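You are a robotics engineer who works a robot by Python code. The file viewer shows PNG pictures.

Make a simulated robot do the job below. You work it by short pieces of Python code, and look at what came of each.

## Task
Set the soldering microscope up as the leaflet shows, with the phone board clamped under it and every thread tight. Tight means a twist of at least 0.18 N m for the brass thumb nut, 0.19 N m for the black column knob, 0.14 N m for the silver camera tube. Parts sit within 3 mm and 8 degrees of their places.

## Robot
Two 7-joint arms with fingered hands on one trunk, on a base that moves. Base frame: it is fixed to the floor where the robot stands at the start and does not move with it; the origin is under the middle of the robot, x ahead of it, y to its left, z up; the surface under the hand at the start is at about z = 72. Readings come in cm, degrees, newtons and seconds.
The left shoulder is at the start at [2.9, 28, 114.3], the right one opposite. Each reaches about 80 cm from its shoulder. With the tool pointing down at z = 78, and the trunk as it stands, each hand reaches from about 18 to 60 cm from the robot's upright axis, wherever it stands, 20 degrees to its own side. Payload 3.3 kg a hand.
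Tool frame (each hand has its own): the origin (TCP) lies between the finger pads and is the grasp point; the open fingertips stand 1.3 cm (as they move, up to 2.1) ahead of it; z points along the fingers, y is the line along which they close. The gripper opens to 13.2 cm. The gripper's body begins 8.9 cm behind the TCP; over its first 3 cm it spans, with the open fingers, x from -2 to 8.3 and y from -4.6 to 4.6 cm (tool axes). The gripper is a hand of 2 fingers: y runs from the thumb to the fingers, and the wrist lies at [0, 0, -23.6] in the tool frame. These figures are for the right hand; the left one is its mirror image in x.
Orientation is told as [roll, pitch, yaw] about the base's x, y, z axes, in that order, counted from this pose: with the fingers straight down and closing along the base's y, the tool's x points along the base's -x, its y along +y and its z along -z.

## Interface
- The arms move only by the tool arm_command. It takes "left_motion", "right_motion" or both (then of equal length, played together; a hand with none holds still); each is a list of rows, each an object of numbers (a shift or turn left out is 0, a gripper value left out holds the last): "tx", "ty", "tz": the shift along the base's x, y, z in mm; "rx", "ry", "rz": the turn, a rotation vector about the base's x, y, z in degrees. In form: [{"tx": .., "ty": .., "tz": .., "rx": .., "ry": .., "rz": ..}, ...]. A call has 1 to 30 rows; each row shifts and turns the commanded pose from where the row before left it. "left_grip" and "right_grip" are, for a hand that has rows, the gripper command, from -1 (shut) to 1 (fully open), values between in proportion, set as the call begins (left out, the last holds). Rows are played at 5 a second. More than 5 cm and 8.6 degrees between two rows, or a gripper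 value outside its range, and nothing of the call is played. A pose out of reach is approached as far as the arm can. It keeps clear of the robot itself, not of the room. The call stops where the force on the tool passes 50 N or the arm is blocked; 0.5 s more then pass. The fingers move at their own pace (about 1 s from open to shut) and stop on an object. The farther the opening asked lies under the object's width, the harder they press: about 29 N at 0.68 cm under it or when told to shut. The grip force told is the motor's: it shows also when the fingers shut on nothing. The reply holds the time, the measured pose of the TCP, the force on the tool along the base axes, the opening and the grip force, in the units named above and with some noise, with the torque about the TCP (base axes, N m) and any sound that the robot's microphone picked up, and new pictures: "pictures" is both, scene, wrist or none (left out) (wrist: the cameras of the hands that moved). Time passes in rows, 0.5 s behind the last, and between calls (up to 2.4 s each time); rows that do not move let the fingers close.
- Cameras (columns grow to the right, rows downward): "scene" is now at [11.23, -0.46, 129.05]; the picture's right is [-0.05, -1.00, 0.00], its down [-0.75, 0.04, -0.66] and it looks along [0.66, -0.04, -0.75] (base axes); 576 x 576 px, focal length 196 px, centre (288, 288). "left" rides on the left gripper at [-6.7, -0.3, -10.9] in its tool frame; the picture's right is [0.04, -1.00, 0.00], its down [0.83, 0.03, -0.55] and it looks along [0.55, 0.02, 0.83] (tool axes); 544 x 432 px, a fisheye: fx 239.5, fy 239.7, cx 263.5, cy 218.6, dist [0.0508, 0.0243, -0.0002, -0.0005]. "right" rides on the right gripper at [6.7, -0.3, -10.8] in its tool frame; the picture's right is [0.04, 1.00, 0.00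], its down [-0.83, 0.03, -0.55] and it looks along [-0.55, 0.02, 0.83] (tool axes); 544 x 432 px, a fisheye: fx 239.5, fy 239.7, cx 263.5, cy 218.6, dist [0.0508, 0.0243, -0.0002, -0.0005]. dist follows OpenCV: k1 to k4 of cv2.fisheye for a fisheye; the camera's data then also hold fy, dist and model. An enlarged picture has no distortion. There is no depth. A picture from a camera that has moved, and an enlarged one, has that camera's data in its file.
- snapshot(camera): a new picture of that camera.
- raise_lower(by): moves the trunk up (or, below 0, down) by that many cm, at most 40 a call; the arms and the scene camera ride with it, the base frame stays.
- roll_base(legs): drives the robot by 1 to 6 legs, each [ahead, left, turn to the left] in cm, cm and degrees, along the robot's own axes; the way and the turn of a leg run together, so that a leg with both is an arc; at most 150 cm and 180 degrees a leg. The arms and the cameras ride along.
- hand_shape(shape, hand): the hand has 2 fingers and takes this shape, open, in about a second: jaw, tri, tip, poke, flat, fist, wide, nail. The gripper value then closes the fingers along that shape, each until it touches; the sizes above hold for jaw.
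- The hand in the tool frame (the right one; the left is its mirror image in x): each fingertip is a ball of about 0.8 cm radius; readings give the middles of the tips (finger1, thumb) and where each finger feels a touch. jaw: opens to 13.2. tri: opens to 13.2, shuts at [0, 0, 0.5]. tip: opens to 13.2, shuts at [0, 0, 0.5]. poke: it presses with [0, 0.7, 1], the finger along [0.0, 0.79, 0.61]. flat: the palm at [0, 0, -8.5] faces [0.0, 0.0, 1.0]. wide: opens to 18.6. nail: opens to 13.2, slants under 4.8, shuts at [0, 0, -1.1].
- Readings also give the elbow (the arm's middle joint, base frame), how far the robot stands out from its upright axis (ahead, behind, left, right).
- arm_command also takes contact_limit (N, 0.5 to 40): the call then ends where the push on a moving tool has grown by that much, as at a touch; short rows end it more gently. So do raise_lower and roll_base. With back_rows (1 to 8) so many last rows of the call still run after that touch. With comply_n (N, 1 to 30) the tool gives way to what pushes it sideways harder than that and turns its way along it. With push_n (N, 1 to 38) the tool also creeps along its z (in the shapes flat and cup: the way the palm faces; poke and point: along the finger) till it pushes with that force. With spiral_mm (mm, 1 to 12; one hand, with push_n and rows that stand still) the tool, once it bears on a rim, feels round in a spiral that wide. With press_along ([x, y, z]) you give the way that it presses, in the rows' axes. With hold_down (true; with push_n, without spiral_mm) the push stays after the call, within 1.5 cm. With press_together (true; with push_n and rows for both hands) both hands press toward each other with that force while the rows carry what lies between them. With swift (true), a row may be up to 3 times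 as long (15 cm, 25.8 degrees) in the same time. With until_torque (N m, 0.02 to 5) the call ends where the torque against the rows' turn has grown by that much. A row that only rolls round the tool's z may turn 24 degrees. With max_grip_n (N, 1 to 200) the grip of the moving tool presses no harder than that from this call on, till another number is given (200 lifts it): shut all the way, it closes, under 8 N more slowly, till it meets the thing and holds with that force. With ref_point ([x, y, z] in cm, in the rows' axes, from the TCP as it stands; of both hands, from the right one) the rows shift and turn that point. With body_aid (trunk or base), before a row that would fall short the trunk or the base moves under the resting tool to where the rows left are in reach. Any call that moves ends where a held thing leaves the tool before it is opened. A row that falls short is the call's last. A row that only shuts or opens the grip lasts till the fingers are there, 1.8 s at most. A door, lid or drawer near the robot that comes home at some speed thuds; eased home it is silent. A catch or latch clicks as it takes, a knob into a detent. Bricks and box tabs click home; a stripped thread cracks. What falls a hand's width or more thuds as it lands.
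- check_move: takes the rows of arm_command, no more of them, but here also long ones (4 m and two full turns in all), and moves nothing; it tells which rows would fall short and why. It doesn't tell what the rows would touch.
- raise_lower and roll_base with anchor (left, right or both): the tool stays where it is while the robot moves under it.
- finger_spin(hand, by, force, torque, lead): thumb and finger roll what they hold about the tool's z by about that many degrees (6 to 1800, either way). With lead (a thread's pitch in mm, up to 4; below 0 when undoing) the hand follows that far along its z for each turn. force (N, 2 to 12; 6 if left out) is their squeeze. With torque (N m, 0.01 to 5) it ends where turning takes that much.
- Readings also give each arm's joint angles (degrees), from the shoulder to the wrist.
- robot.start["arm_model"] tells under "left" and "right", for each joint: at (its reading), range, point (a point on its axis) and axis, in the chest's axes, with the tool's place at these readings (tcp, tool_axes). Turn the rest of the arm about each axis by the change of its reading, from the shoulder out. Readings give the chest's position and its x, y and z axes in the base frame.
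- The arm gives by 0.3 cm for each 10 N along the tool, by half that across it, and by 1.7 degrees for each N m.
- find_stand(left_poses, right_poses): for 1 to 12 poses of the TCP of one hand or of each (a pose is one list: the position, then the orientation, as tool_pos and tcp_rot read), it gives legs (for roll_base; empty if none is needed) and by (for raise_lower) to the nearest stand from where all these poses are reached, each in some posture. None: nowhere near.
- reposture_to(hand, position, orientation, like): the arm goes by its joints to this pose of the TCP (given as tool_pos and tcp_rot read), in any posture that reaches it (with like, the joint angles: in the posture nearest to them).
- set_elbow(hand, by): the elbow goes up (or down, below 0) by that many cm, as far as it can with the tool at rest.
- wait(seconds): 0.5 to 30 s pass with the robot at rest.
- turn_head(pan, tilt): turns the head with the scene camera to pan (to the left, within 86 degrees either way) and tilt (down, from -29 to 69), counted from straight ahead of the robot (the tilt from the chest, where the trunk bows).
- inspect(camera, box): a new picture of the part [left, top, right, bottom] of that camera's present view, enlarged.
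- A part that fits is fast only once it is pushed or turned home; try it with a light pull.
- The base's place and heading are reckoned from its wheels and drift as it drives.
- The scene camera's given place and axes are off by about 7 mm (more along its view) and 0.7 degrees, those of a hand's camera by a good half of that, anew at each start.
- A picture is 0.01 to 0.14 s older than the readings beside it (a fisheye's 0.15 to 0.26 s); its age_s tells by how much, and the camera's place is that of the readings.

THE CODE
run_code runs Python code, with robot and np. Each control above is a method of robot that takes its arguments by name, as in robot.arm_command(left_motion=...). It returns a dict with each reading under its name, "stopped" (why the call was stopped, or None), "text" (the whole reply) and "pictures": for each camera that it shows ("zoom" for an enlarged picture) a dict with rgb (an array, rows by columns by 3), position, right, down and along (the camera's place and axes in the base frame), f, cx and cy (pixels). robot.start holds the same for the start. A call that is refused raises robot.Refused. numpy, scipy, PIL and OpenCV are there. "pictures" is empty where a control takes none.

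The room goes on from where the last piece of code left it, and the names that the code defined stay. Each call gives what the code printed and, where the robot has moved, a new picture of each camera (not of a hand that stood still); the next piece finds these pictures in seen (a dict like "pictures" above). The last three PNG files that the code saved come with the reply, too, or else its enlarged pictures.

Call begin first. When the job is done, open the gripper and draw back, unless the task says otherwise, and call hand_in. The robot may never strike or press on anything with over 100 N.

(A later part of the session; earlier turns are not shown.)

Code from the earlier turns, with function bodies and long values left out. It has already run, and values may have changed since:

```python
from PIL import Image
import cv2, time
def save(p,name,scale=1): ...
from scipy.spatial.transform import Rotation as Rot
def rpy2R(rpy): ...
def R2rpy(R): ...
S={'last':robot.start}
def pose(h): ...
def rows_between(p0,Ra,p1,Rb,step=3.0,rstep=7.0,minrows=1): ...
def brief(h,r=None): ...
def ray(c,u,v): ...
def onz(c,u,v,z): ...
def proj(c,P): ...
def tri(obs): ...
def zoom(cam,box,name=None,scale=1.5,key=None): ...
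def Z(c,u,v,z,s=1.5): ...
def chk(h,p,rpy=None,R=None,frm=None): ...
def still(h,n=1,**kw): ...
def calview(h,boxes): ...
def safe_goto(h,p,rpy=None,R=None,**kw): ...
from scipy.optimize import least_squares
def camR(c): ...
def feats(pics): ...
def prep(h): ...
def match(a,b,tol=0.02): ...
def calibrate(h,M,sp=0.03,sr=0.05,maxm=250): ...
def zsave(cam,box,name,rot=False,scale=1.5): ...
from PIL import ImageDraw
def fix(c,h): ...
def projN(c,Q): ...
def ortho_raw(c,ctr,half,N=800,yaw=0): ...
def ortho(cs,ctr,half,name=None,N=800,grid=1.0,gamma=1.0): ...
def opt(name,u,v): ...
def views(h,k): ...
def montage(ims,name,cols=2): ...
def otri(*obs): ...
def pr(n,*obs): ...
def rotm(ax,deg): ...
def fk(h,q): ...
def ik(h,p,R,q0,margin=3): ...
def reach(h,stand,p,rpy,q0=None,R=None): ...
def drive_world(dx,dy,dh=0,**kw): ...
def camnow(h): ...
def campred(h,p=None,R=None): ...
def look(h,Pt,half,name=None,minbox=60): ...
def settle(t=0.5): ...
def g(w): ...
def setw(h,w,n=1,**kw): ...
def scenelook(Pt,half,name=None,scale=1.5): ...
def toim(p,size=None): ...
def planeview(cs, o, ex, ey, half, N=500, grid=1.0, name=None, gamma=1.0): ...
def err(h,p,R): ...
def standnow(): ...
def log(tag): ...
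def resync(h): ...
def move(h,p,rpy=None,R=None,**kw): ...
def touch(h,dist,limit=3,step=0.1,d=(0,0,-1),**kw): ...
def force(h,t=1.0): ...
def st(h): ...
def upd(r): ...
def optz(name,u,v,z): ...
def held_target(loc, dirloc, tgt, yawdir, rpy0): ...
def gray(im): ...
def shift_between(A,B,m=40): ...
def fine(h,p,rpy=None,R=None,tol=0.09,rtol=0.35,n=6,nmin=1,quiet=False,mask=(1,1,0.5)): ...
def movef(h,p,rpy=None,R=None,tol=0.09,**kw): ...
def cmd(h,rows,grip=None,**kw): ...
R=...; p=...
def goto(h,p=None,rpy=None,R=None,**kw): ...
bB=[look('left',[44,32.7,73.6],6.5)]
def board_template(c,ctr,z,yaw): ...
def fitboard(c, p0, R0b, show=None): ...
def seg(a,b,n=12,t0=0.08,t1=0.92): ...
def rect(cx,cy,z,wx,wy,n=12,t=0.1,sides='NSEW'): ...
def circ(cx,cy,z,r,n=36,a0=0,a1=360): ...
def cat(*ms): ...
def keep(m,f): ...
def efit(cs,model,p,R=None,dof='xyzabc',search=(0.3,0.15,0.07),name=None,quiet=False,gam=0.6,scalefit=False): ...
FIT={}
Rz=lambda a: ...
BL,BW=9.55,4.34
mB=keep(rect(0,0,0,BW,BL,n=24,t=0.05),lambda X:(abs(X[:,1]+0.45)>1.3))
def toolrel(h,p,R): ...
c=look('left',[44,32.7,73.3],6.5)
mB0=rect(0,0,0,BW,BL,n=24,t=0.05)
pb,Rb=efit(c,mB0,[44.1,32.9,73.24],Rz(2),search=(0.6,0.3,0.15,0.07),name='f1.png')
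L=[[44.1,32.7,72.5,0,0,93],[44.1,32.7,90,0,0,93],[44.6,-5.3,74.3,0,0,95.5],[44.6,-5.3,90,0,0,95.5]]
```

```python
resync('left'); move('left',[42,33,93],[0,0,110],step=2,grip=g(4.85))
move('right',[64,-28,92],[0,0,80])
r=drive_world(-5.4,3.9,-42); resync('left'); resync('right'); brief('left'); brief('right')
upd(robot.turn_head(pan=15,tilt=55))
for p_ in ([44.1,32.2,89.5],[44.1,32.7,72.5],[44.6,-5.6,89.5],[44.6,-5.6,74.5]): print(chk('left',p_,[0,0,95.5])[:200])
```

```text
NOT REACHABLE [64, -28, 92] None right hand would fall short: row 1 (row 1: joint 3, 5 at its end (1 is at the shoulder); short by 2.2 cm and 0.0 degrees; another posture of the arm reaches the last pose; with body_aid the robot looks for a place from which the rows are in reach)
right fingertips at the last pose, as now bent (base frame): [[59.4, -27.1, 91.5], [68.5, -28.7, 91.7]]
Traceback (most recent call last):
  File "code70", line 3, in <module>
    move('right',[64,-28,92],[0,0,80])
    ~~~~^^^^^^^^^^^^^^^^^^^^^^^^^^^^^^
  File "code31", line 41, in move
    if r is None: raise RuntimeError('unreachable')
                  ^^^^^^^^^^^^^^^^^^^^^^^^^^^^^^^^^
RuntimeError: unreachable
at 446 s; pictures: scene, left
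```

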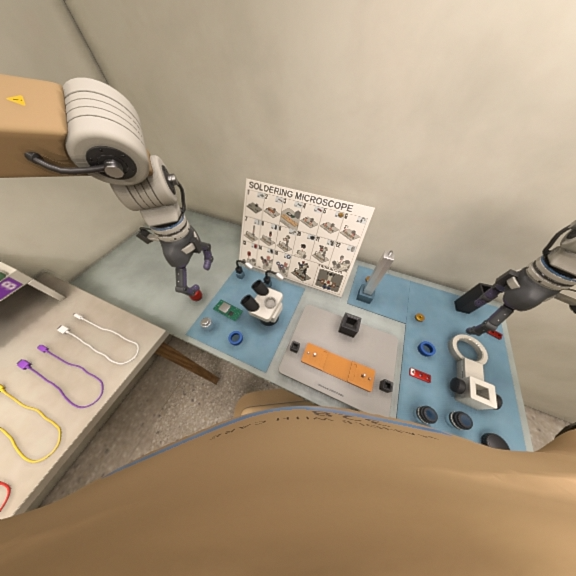

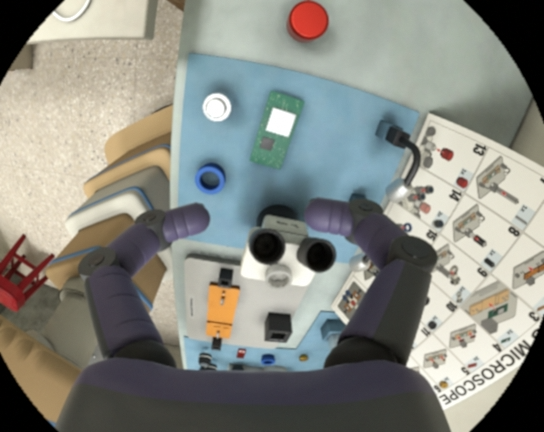

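```python
upd(robot.raise_lower(by=3))
r=drive_world(-5.4,3.9,-42); resync('left'); resync('right'); brief('left'); brief('right')
upd(robot.turn_head(pan=15,tilt=55))
for p_ in ([44.1,32.2,89.5],[44.1,32.7,72.5],[44.6,-5.6,89.5],[44.6,-5.6,74.5]): print(chk('left',p_,[0,0,95.5])[:200])
```

```text
base [12.2, -0.87, -7.6] None [12.89, -1.28, 120.46]
left pos [55.58, 10.87, 95.84] rot [0.0, 0.1, 67.9] F [0.2, -0.2, 0.2] T [-0.02, 0.01, -0.02] w 4.91 gf 0.0 stop: None
right pos [32.74, -50.87, 92.89] rot [-0.1, -0.3, 38.2] F [-0.2, 0.5, 0.3] T [-0.02, -0.01, 0.01] w 7.45 gf 0.1 stop: None
every row is in reach
left fingertips at the last pose, as now bent (base frame): [[40.9, 31.9, 90.5], [47.4, 32.5, 90.6]]
every row is in reach
left fingertips at the last pose, as now bent (base frame): [[41.0, 32.4, 73.5], [47.4, 33.0, 73.6]]
every row is in reach
left fingertips at the last pose, as now bent (base frame): [[41.4, -5.9, 90.5], [47.9, -5.3, 90.6]]
every row is in reach
left fingertips at the last pose, as now bent (base frame): [[41.4, -5.9, 75.5], [47.9, -5.3, 75.6]]
at 452 s; pictures: scene, right, left
```

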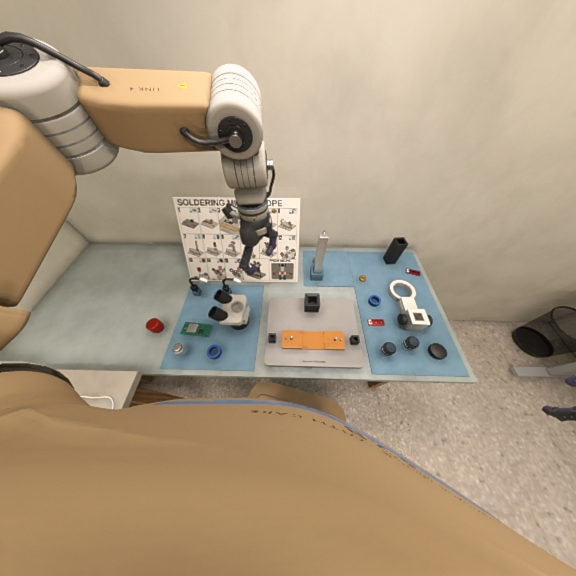

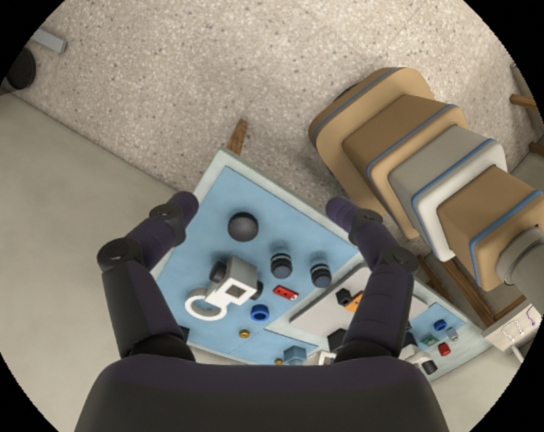

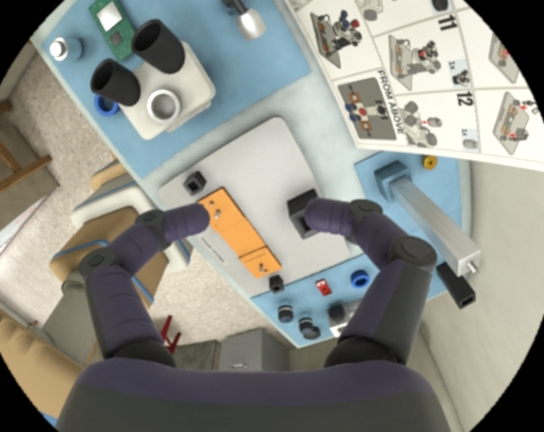

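```python
def tray_model(sgn=(1,-1),holes=True):
    ms=[]
    for s in sgn:
        ms+=[seg([-2.87,s*9.73,0],[2.87,s*9.73,0],14,0.12,0.88),seg([2.87,s*3.5,0],[2.87,s*9.73,0],12,0.05,0.88),seg([-2.87,s*3.5,0],[-2.87,s*9.73,0],12,0.05,0.88)]
    return cat(*ms)
mT=tray_model()
mPocket=cat(*[m for s in (1,-1) for m in (seg([-2.22,s*4.8,0],[2.22,s*4.8,0],12),seg([2.22,s*3.5,0],[2.22,s*4.8,0],4),seg([-2.22,s*3.5,0],[-2.22,s*4.8,0],4))])
move('left',[46,-4,88],[0,0,95.5]); movef('left',[44.6,-5.3,77.5],[0,0,95.5],step=1.5); settle(); print(S['last']['left_joint angles'])
cs=[look('left',[44.6-0.097*(y+5.2),y,75],4.8) for y in (1.5,-11.5)]
pT,RT=efit(cs,mT,[44.6,-5.3,74.9],Rz(5.5),dof='xyzc',search=(0.6,0.3,0.15,0.07),name='f1.png')
ortho(cs,[44.6,-5.3,pT[2]],11,'o1.png',N=1100)
move('left',[44.6,-5.3,90],step=2); move('left',[44.1,32.5,90],[0,0,93]); movef('left',[44.1,32.5,78],[0,0,93],step=1.5); settle()
c=look('left',[44,32.7,73.3],6.5); ortho(c,[44,32.7,73.24],6,'o2.png',N=900); bB=[c,look('left',[36.5,34.6,76.6],4)]
```

```text
fine 5 [-0.08 -0.01 -0.03] [-0.228  0.28   0.101] F [0.1, 0.6, -0.3]
[87.3, -15.2, -117.7, 75.8, -63.4, 2.2, 15.5]
fit [44.529 -5.122 74.864] rpy [0.  0.  5.8] sc 1.000 inl 76/152 med 0.002
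fine 1 [-0.03  0.06  0.01] [-0.105  0.095  0.1  ] F [-0.1, 1.1, -0.3]
at 468 s; pictures: scene, left, f1.png, o1.png, o2.png
```

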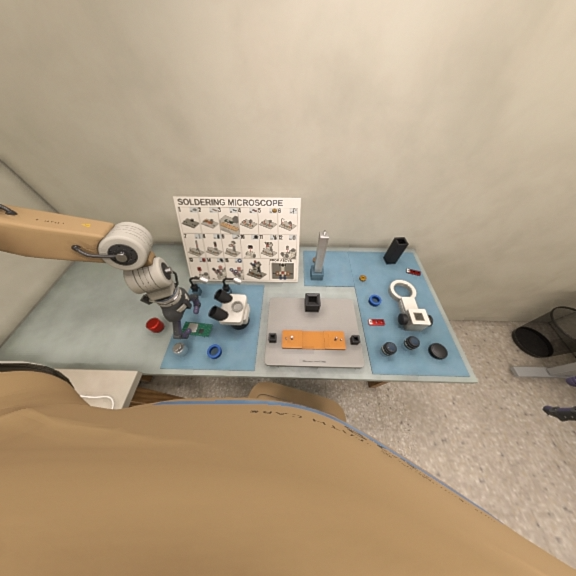

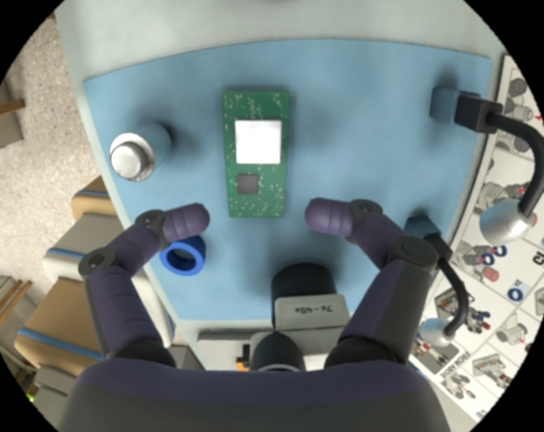

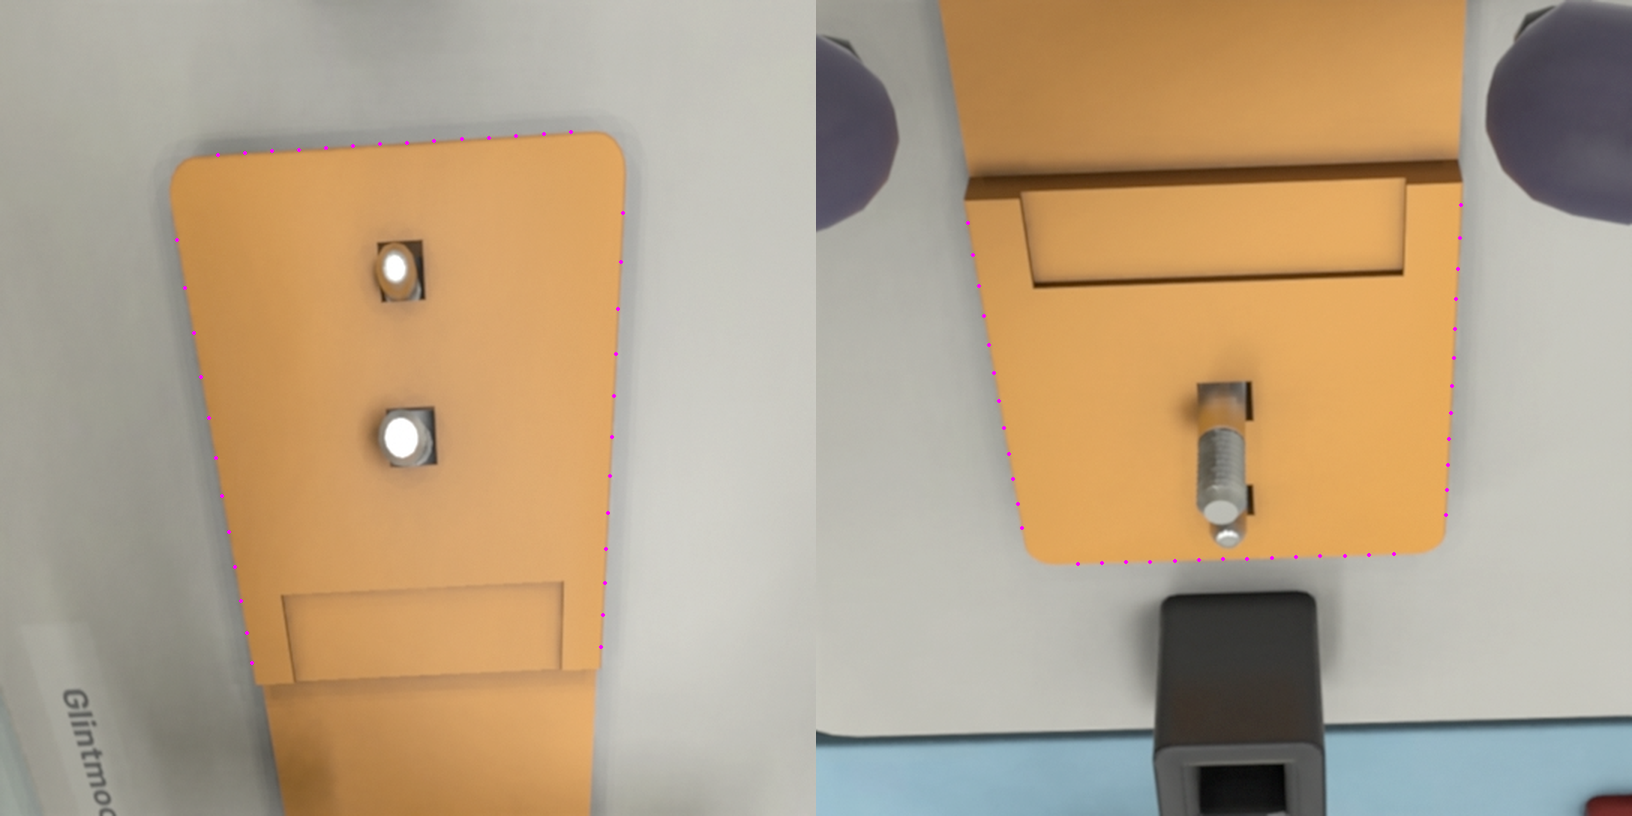

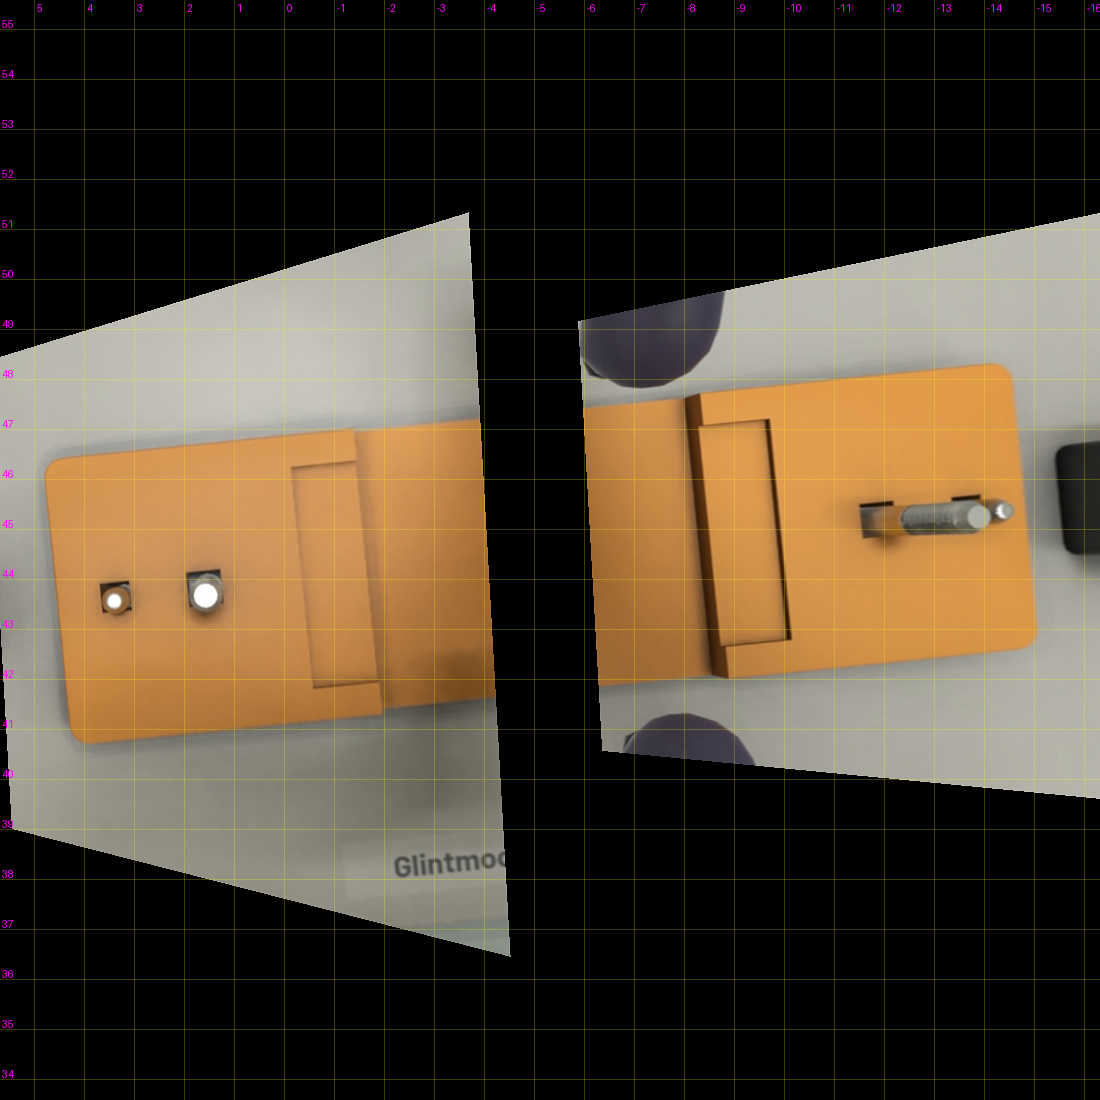

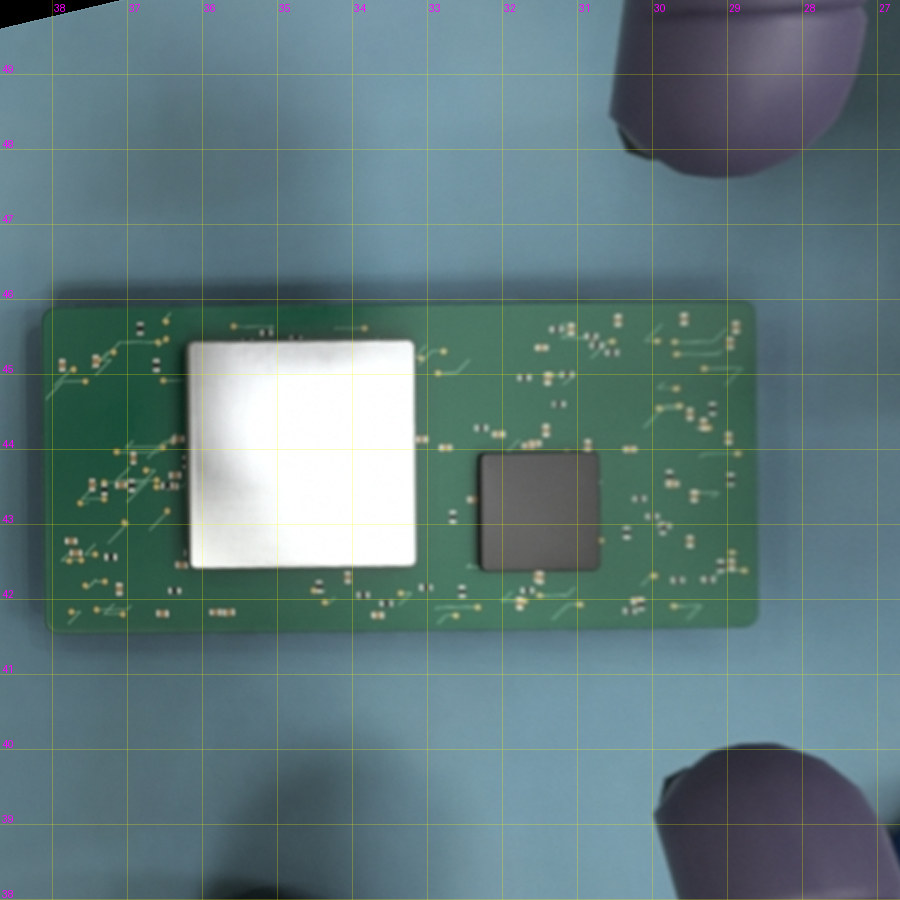

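```python
pb,Rb=efit(bB[0],mB0,[43.76,33.36,73.24],Rz(0.6),dof='xyzc',search=(0.15,0.07))
ptube,_=efit(bB[1],circ(0,0,0,1.55),[36.4,34.8,76.6],dof='xy',search=(0.5,0.2,0.07),name='f1.png')
yg=ptube[1]-1.55-0.95-0.2; print('grip y',yg)
yaw=np.degrees(np.arctan2(Rb[1,0],Rb[0,0]))
movef('left',[pb[0],yg,75.2],[0,0,90+yaw],step=0.6,contact_limit=2.5)
r=goto('left',[pb[0],yg,72.75],step=0.15,contact_limit=2.0); settle(); st('left')
c=look('left',[44,33,73.3],6.5)
pb,Rb=efit(c,keep(mB0,lambda X:abs(X[:,1]+0.8)>1.3),pb,Rb,dof='xyzc',search=(0.2,0.07),name='f2.png'); print(toolrel('left',pb,Rb)[0])
scenelook([43,32.5,74.5],8,'s1.png')
```

```text
fit [43.732 33.334 73.186] rpy [0.   0.   0.68] sc 1.000 inl 80/96 med 0.007
fit [36.457 34.872 76.6  ] rpy [0. 0. 0.] sc 1.000 inl 17/36 med 0.022
grip y 32.17167884262542
fine 2 [-0.088  0.002  0.03 ] [-0.2   -0.003 -0.123] F [-0.4, -0.4, 1.1]
left pos [43.8, 32.08, 72.87] rot [0.0, -0.2, 90.8] F [-0.2, 0.7, -0.1] T [0.02, 0.01, -0.03] w 4.91 gf 0.1 stop: None
left pos [43.78, 32.08, 72.86] rot [0.0, -0.2, 90.8] F [-0.2, -0.8, 0.0] T [-0.02, 0.0, -0.03] w 4.91 gf 0.0 stop: None
   tips [[0.03, 3.23, -1.02], [-0.03, -3.27, -1.16]] touch None sound None
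fit [43.789 33.374 73.266] rpy [0.  0.  0.3] sc 1.000 inl 65/82 med 0.004
[-1.295 -0.027 -0.401]
at 474 s; pictures: scene, left, f1.png, f2.png, s1.png
```

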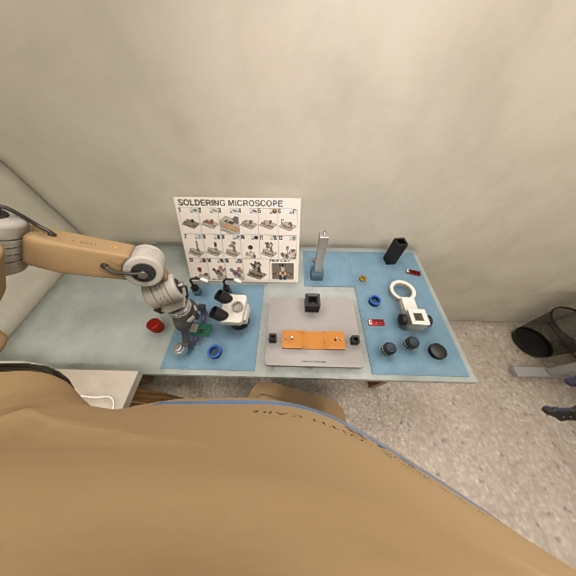

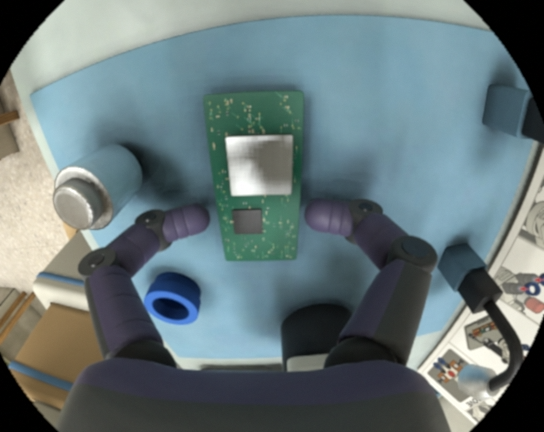

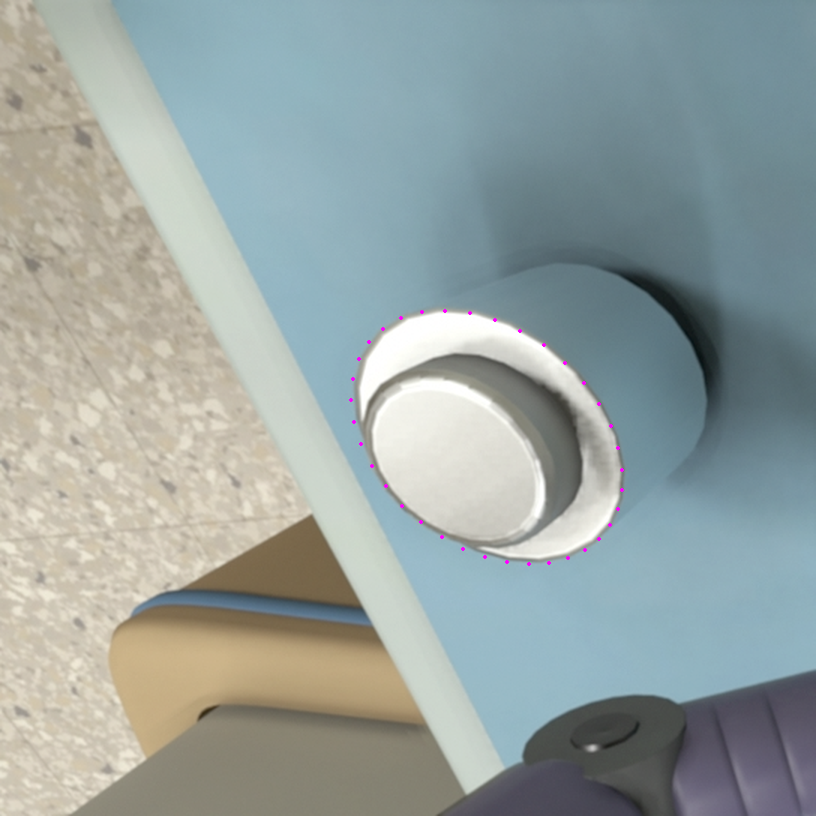

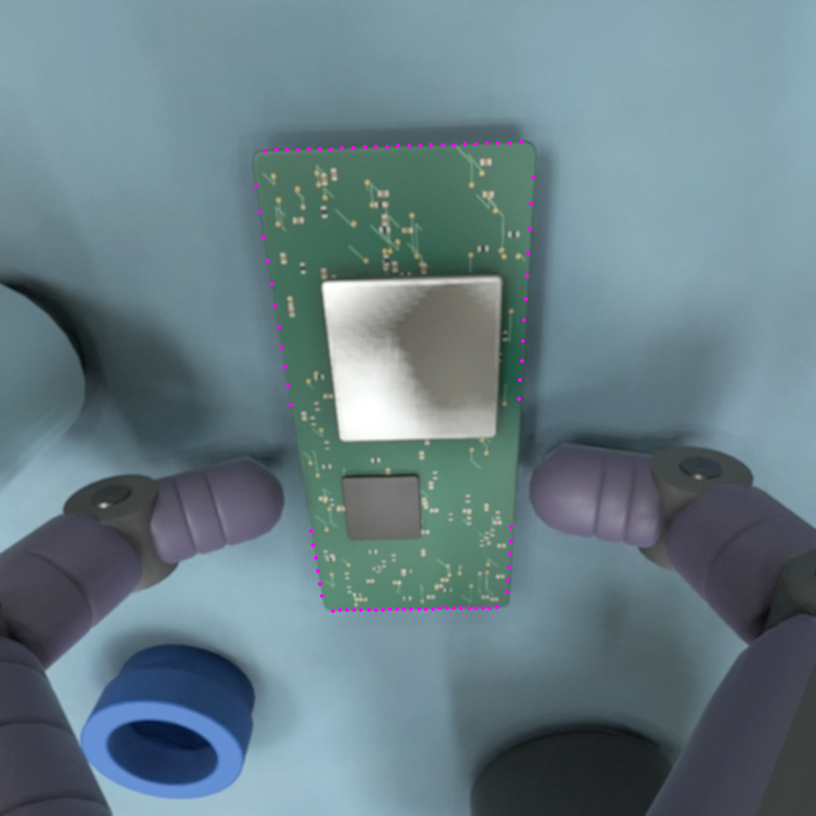

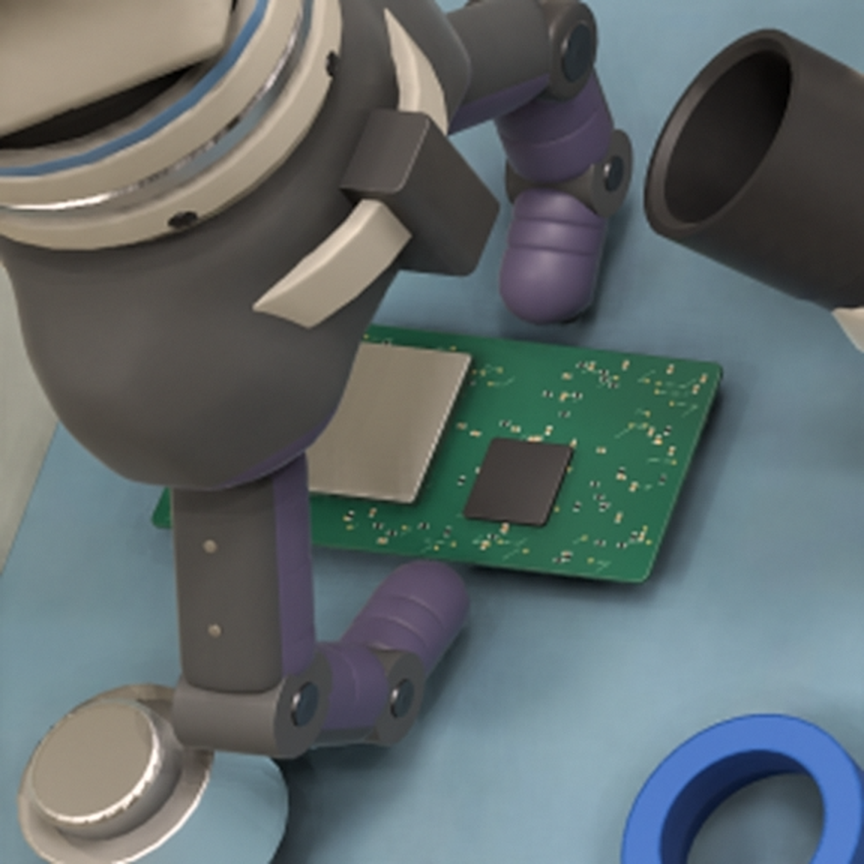

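```python
move('left',[43.78,32.08,80],step=0.8); move('left',[40,36,86],step=2)
upd(robot.hand_shape(shape='jaw',hand='left')); setw('left',4.6,2)
movef('left',[36.5,34.85,80],[0,0,90],step=1.5); settle()
c=look('left',[36.5,34.85,77],3.5)
ptube,_=efit(c,keep(circ(0,0,0,1.53),lambda X:X[:,1]>-0.9),[36.46,34.87,76.6],dof='xy',search=(0.4,0.15,0.07),name='f1.png')
r=goto('left',[ptube[0],ptube[1],75.9],step=0.3,contact_limit=2.5)
if not r['stopped']:
    r=cmd('left',[dict(tx=0)]*6,grip=-1,max_grip_n=10); st('left'); ztube=pose('left')[0][2]
    cmd('left',[dict(tz=2.5)]*4); settle(1); st('left')
scenelook([37,34.5,77],8,'s1.png')
```

```text
fine 2 [ 0.01  0.02 -0.04] [ 0.1 -0.   0.1] F [-0.2, -0.6, 0.1]
fit [36.277 34.889 76.6  ] rpy [0. 0. 0.] sc 1.000 inl 23/25 med 0.008
left pos [36.27, 34.78, 75.97] rot [0.1, 0.1, 89.9] F [0.2, 0.0, 0.1] T [-0.03, -0.03, 0.0] w 4.64 gf 0.1 stop: None
left pos [36.28, 34.78, 75.97] rot [0.0, 0.1, 89.9] F [0.1, -0.9, 0.7] T [0.01, -0.01, 0.01] w 2.74 gf 9.9 stop: None
   tips [[0.02, 2.15, 0.47], [-0.04, -2.04, 0.49]] touch [[0.06, 1.7, 0.48], [0.0, -1.5, 0.48]] sound None
left pos [36.17, 34.77, 76.98] rot [0.0, 0.1, 89.9] F [0.0, -0.9, 0.2] T [0.02, 0.0, 0.0] w 2.74 gf 10.0 stop: None
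   tips [[0.02, 2.15, 0.47], [-0.04, -2.04, 0.49]] touch [[0.03, 1.65, 0.48], [0.02, -1.55, 0.58]] sound None
at 492 s; pictures: scene, left, f1.png, s1.png
```

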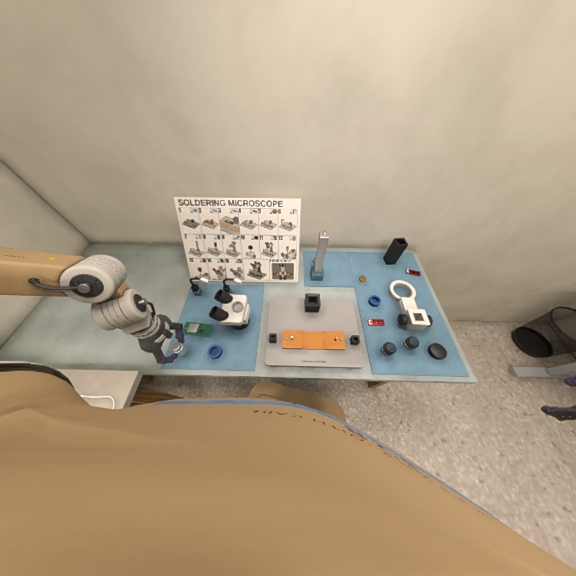

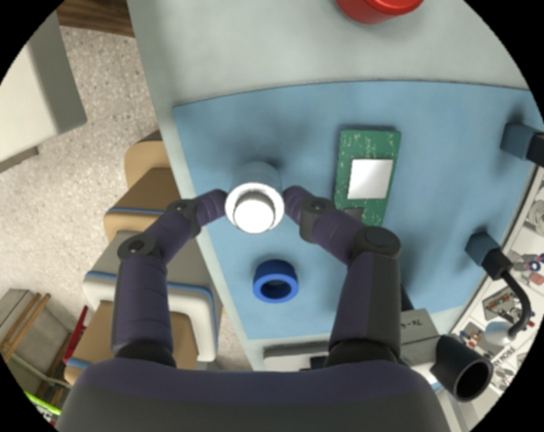

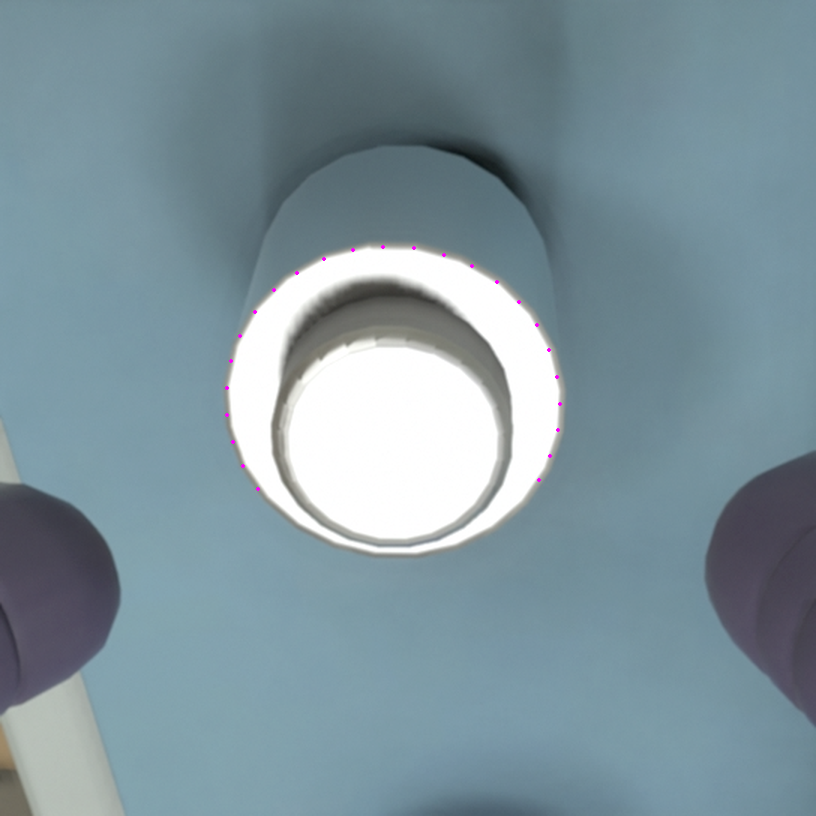

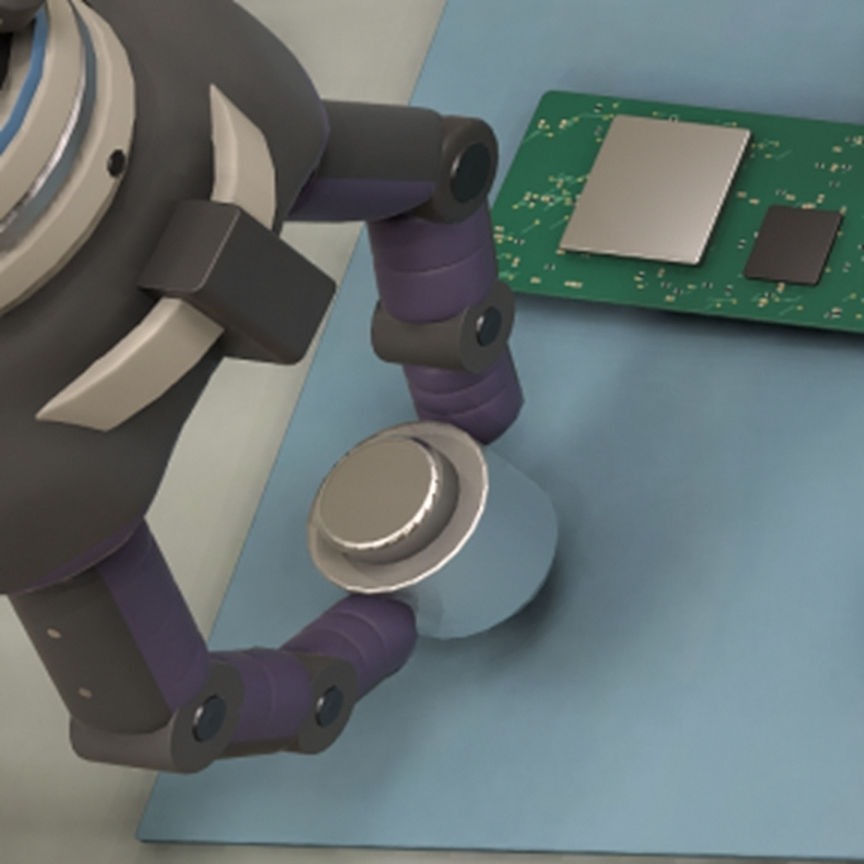

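```python
move('left',[37,35,82.5],step=1.2); move('left',[42,55,82.5],[0,0,90],step=2)
movef('left',[42,55,76.5],[0,0,90],step=1.2)
r=touch('left',1.5,2.0,0.06); settle(); st('left')
if r['stopped']:
    setw('left',4.6,2); st('left'); move('left',[42,55,84],step=1.2)
scenelook([42,51,76],9,'s1.png')
```

```text
fine 1 [-0.05  0.04  0.02] [-0.1  0.1  0.1] F [0.7, -0.5, -0.5]
left pos [41.99, 54.99, 75.62] rot [-0.1, -0.1, 89.9] F [0.0, -0.4, -0.5] T [-0.03, -0.02, 0.02] w 2.74 gf 10.0 stop: stopped in row 20 (left hand): the force on the tool changed by as much as was asked; the commanded pose now lies on the row's line, as far along as the tool got
left pos [41.99, 54.99, 75.62] rot [-0.1, -0.1, 89.9] F [0.5, 0.1, -0.7] T [-0.03, -0.02, 0.01] w 2.74 gf 10.0 stop: None
   tips [[0.02, 2.15, 0.47], [-0.04, -2.04, 0.49]] touch [[-0.1, 1.71, 0.48], [0.05, -1.51, 0.5]] sound None
left pos [41.99, 55.0, 75.59] rot [-0.2, -0.1, 89.9] F [0.6, -0.2, -0.1] T [0.02, 0.0, 0.02] w 4.59 gf 0.0 stop: None
   tips [[-0.07, 3.06, 0.46], [-0.02, -3.22, 0.46]] touch None sound None
at 507 s; pictures: scene, left, s1.png
```

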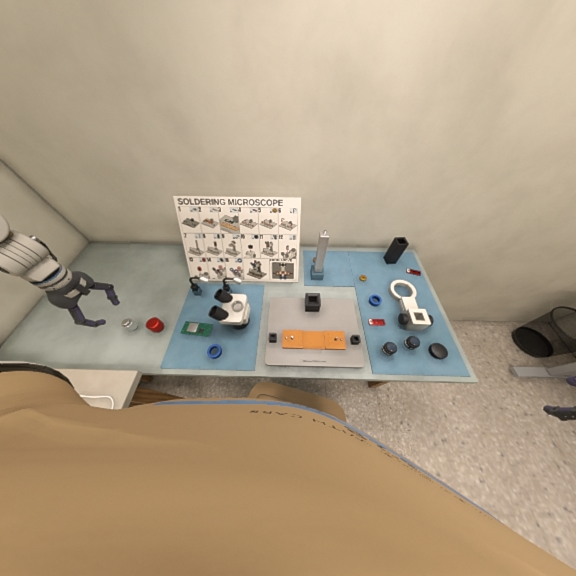

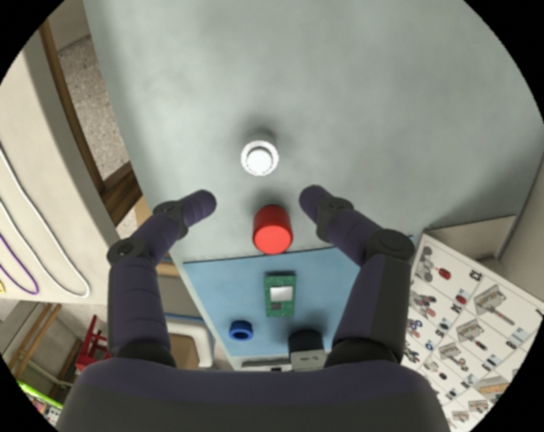

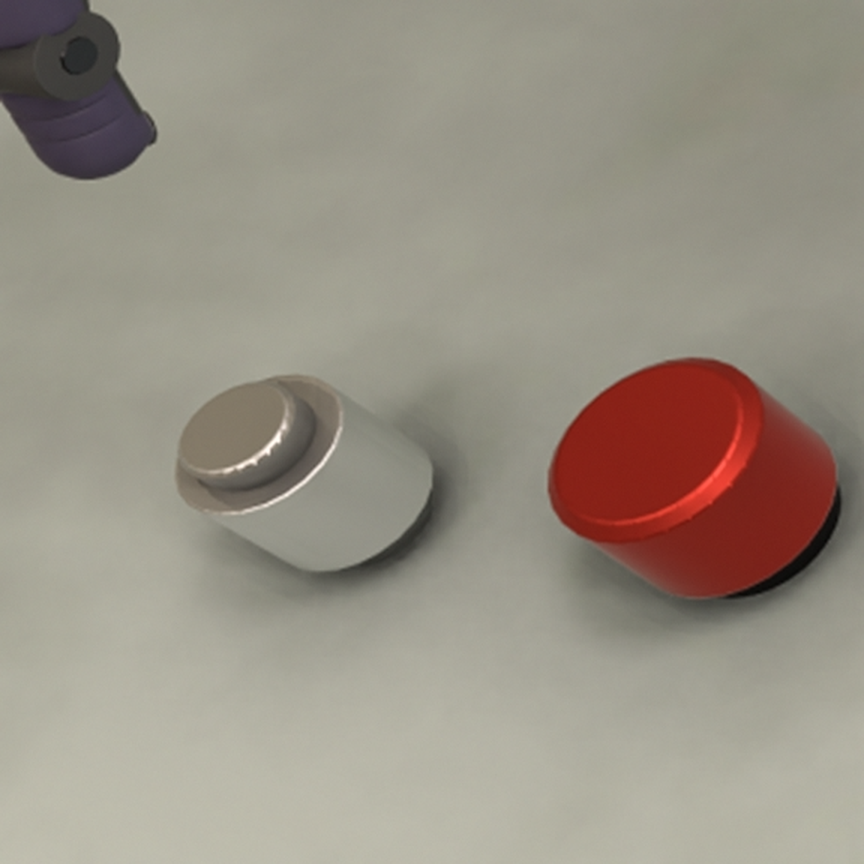

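```python
move('left',[43.7,36,86],[0,0,90.5],step=2)
upd(robot.hand_shape(shape='nail',hand='left')); setw('left',4.85,2)
movef('left',[43.7,33.6,76],[0,0,90.5],step=1.2); settle()
c=look('left',[44,33.3,73.3],6.5); pb,Rb=efit(c,keep(mB0,lambda X:abs(X[:,1]+2)>1.2),[43.72,33.35,73.22],Rz(0.5),dof='xyzc',search=(0.25,0.12,0.07))
r=goto('left',[pb[0],pb[1]+0.25,pb[2]-0.62],step=0.2,contact_limit=2.0); settle(); st('left')
mBg=keep(mB0,lambda X:abs(X[:,1]-0.2)>1.3)
c=look('left',[44,33.3,73.3],6.5); pb,Rb=efit(c,mBg,pb,Rb,dof='xyzc',search=(0.2,0.07)); rel=toolrel('left',pb,Rb)[0]; print(rel)
if abs(rel[2]+0.65)>0.08:
    cmd('left',[dict(tz=float(-(rel[2]+0.65)*10))]); settle()
    c=look('left',[44,33.3,73.3],6.5); pb,Rb=efit(c,mBg,pb,Rb,dof='xyzc',search=(0.2,0.07)); rel=toolrel('left',pb,Rb)[0]; print(rel)
r=cmd('left',[dict(tx=0)]*8,grip=g(2.0),max_grip_n=5); st('left'); settle(1); st('left')
c=look('left',[44,33.3,73.3],6.5); pb,Rb=efit(c,mBg,pb,Rb,search=(0.2,0.07),name='f1.png'); print(toolrel('left',pb,Rb)[0])
scenelook([43.7,33.5,74],6,'s1.png')
```

```text
fine 1 [0.01 0.07 0.  ] [ 0.199  0.102 -0.1  ] F [0.8, -0.8, -0.7]
fit [43.803 33.302 73.276] rpy [0.   0.   0.53] sc 1.000 inl 66/82 med 0.005
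left pos [43.85, 33.51, 72.63] rot [-0.1, 0.1, 90.5] F [-0.1, -0.1, 0.0] T [0.01, 0.0, 0.01] w 4.9 gf 0.1 stop: None
left pos [43.84, 33.5, 72.63] rot [-0.1, 0.2, 90.5] F [-0.1, -0.7, 0.7] T [-0.02, -0.03, -0.02] w 4.9 gf 0.1 stop: None
   tips [[-0.01, 3.13, -0.95], [-0.08, -3.2, -1.13]] touch None sound None
fit [43.862 33.351 73.281] rpy [0.   0.   0.35] sc 1.000 inl 63/82 med 0.006
[ 0.151 -0.022 -0.651]
left pos [43.97, 33.55, 72.69] rot [-0.2, 0.2, 90.5] F [0.5, -0.4, 3.4] T [-0.01, -0.02, 0.01] w 3.62 gf 4.7 stop: None
   tips [[-0.03, 2.59, -1.22], [0.0, -2.63, -1.23]] touch [[0.2, 2.19, -0.58], [0.02, -2.18, -0.47]] sound None
left pos [43.97, 33.55, 72.69] rot [-0.2, 0.2, 90.5] F [0.5, 0.3, 3.5] T [0.0, 0.0, 0.01] w 3.62 gf 5.0 stop: None
   tips [[-0.03, 2.59, -1.22], [0.0, -2.63, -1.23]] touch [[0.2, 2.22, -0.47], [0.04, -2.03, -0.51]] sound None
fit [43.928 33.281 73.302] rpy [ 0.51 -0.1   0.67] sc 1.000 inl 71/82 med 0.004
[ 0.271  0.043 -0.611]
at 524 s; pictures: scene, left, f1.png, s1.png
```

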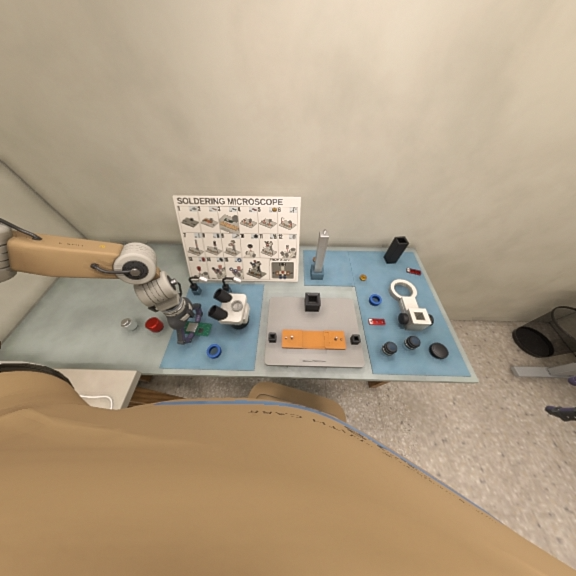

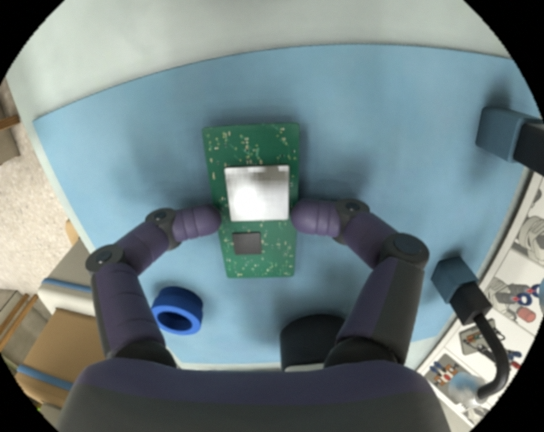

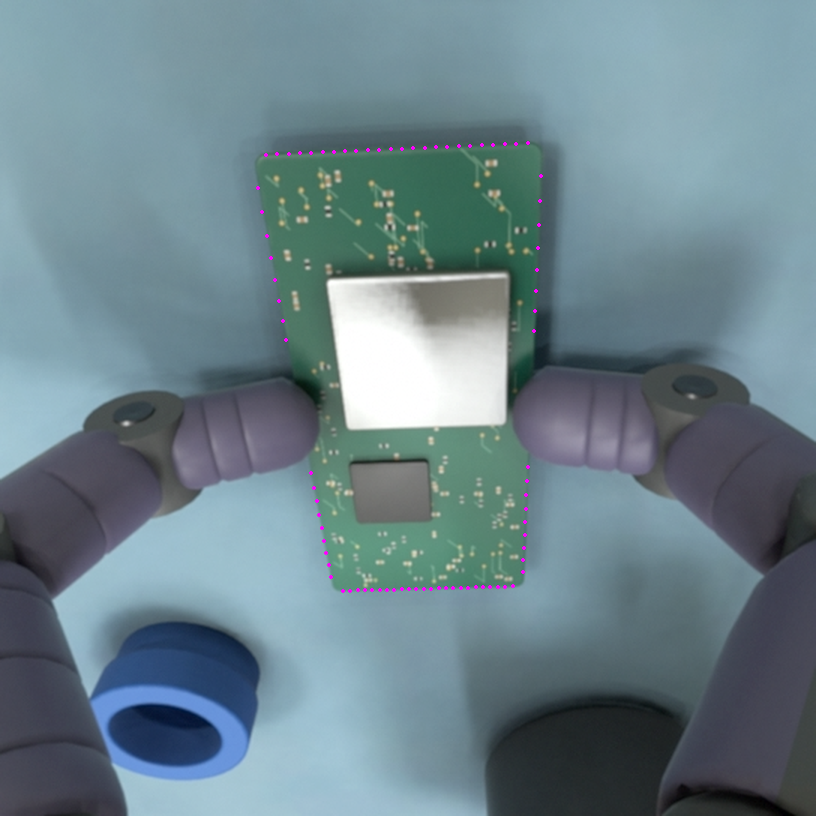

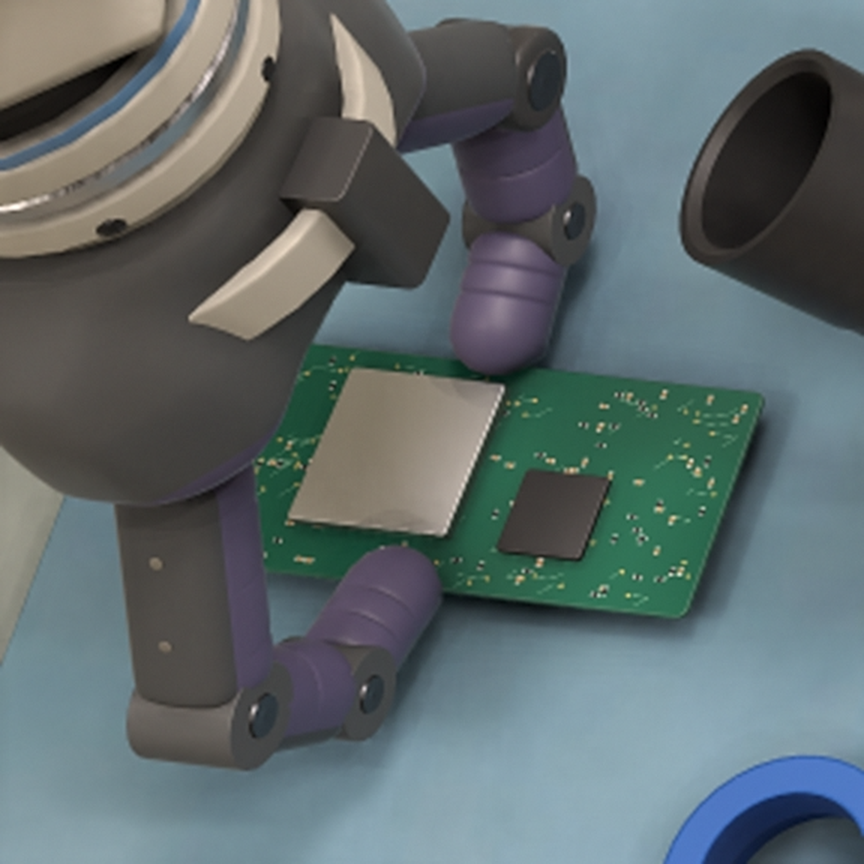

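```python
ok=True
for i in range(5):
    r=cmd('left',[dict(tz=1.5)]); st('left')
    if r['stopped'] or r['left_gripper_width']<2.6: ok=False; break
settle(2); st('left')
c=look('left',[44,33.3,73.8],6.5); p,R=pose('left'); pb,Rb=efit(c,mBg,p+R@np.array([0.27,0.04,-0.55]),Rb,search=(0.3,0.15,0.07),name='f1.png'); print(toolrel('left',pb,Rb)[0])
scenelook([43.7,33.5,74],6,'s1.png')
```

```text
left pos [43.62, 33.57, 72.62] rot [-0.1, 0.2, 90.5] F [1.2, -1.1, 3.2] T [0.0, 0.02, -0.03] w 3.59 gf 5.1 stop: None
   tips [[-0.05, 2.62, -1.07], [0.0, -2.63, -1.23]] touch [[0.18, 2.23, -0.52], [0.01, -2.2, -0.53]] sound None
left pos [43.79, 33.59, 72.85] rot [-0.1, 0.1, 90.5] F [-0.6, -0.2, 1.2] T [0.0, -0.01, 0.03] w 3.58 gf 5.4 stop: None
   tips [[-0.05, 2.62, -1.07], [0.01, -2.49, -1.19]] touch [[0.18, 2.18, -0.52], [0.0, -2.06, -0.5]] sound None
left pos [43.72, 33.66, 73.0] rot [-0.1, 0.2, 90.5] F [0.1, -0.2, 0.5] T [-0.01, -0.01, 0.0] w 3.32 gf 5.5 stop: None
   tips [[0.01, 2.2, -1.22], [0.0, -2.32, -1.15]] touch [[0.22, 1.76, -0.55], [0.06, -1.74, -0.53]] sound None
left pos [43.77, 33.65, 72.92] rot [-0.1, 0.2, 90.5] F [1.1, -0.3, 0.0] T [0.01, -0.01, 0.01] w 2.97 gf 5.0 stop: None
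   tips [[0.01, 2.2, -1.22], [0.0, -2.32, -1.15]] touch [[0.06, 1.7, -0.44], [0.04, -1.69, -0.49]] sound None
left pos [43.71, 33.69, 73.21] rot [-0.1, 0.2, 90.5] F [-0.5, 0.6, 0.8] T [-0.02, 0.01, -0.02] w 2.86 gf 5.6 stop: None
   tips [[-0.01, 2.18, -1.04], [0.0, -2.32, -1.15]] touch [[0.01, 1.75, -0.38], [-0.02, -1.74, -0.49]] sound None
left pos [43.71, 33.69, 73.21] rot [-0.1, 0.2, 90.5] F [0.1, 1.2, 0.0] T [0.01, 0.01, 0.02] w 2.86 gf 5.6 stop: None
   tips [[-0.01, 2.18, -1.04], [0.0, -2.32, -1.15]] touch [[-0.01, 1.7, -0.42], [0.05, -1.63, -0.51]] sound None
fit [43.568 33.448 73.555] rpy [ 0.98 -7.44 -0.32] sc 1.000 inl 62/82 med 0.005
[ 0.242  0.143 -0.345]
at 530 s; pictures: scene, left, f1.png, s1.png
```

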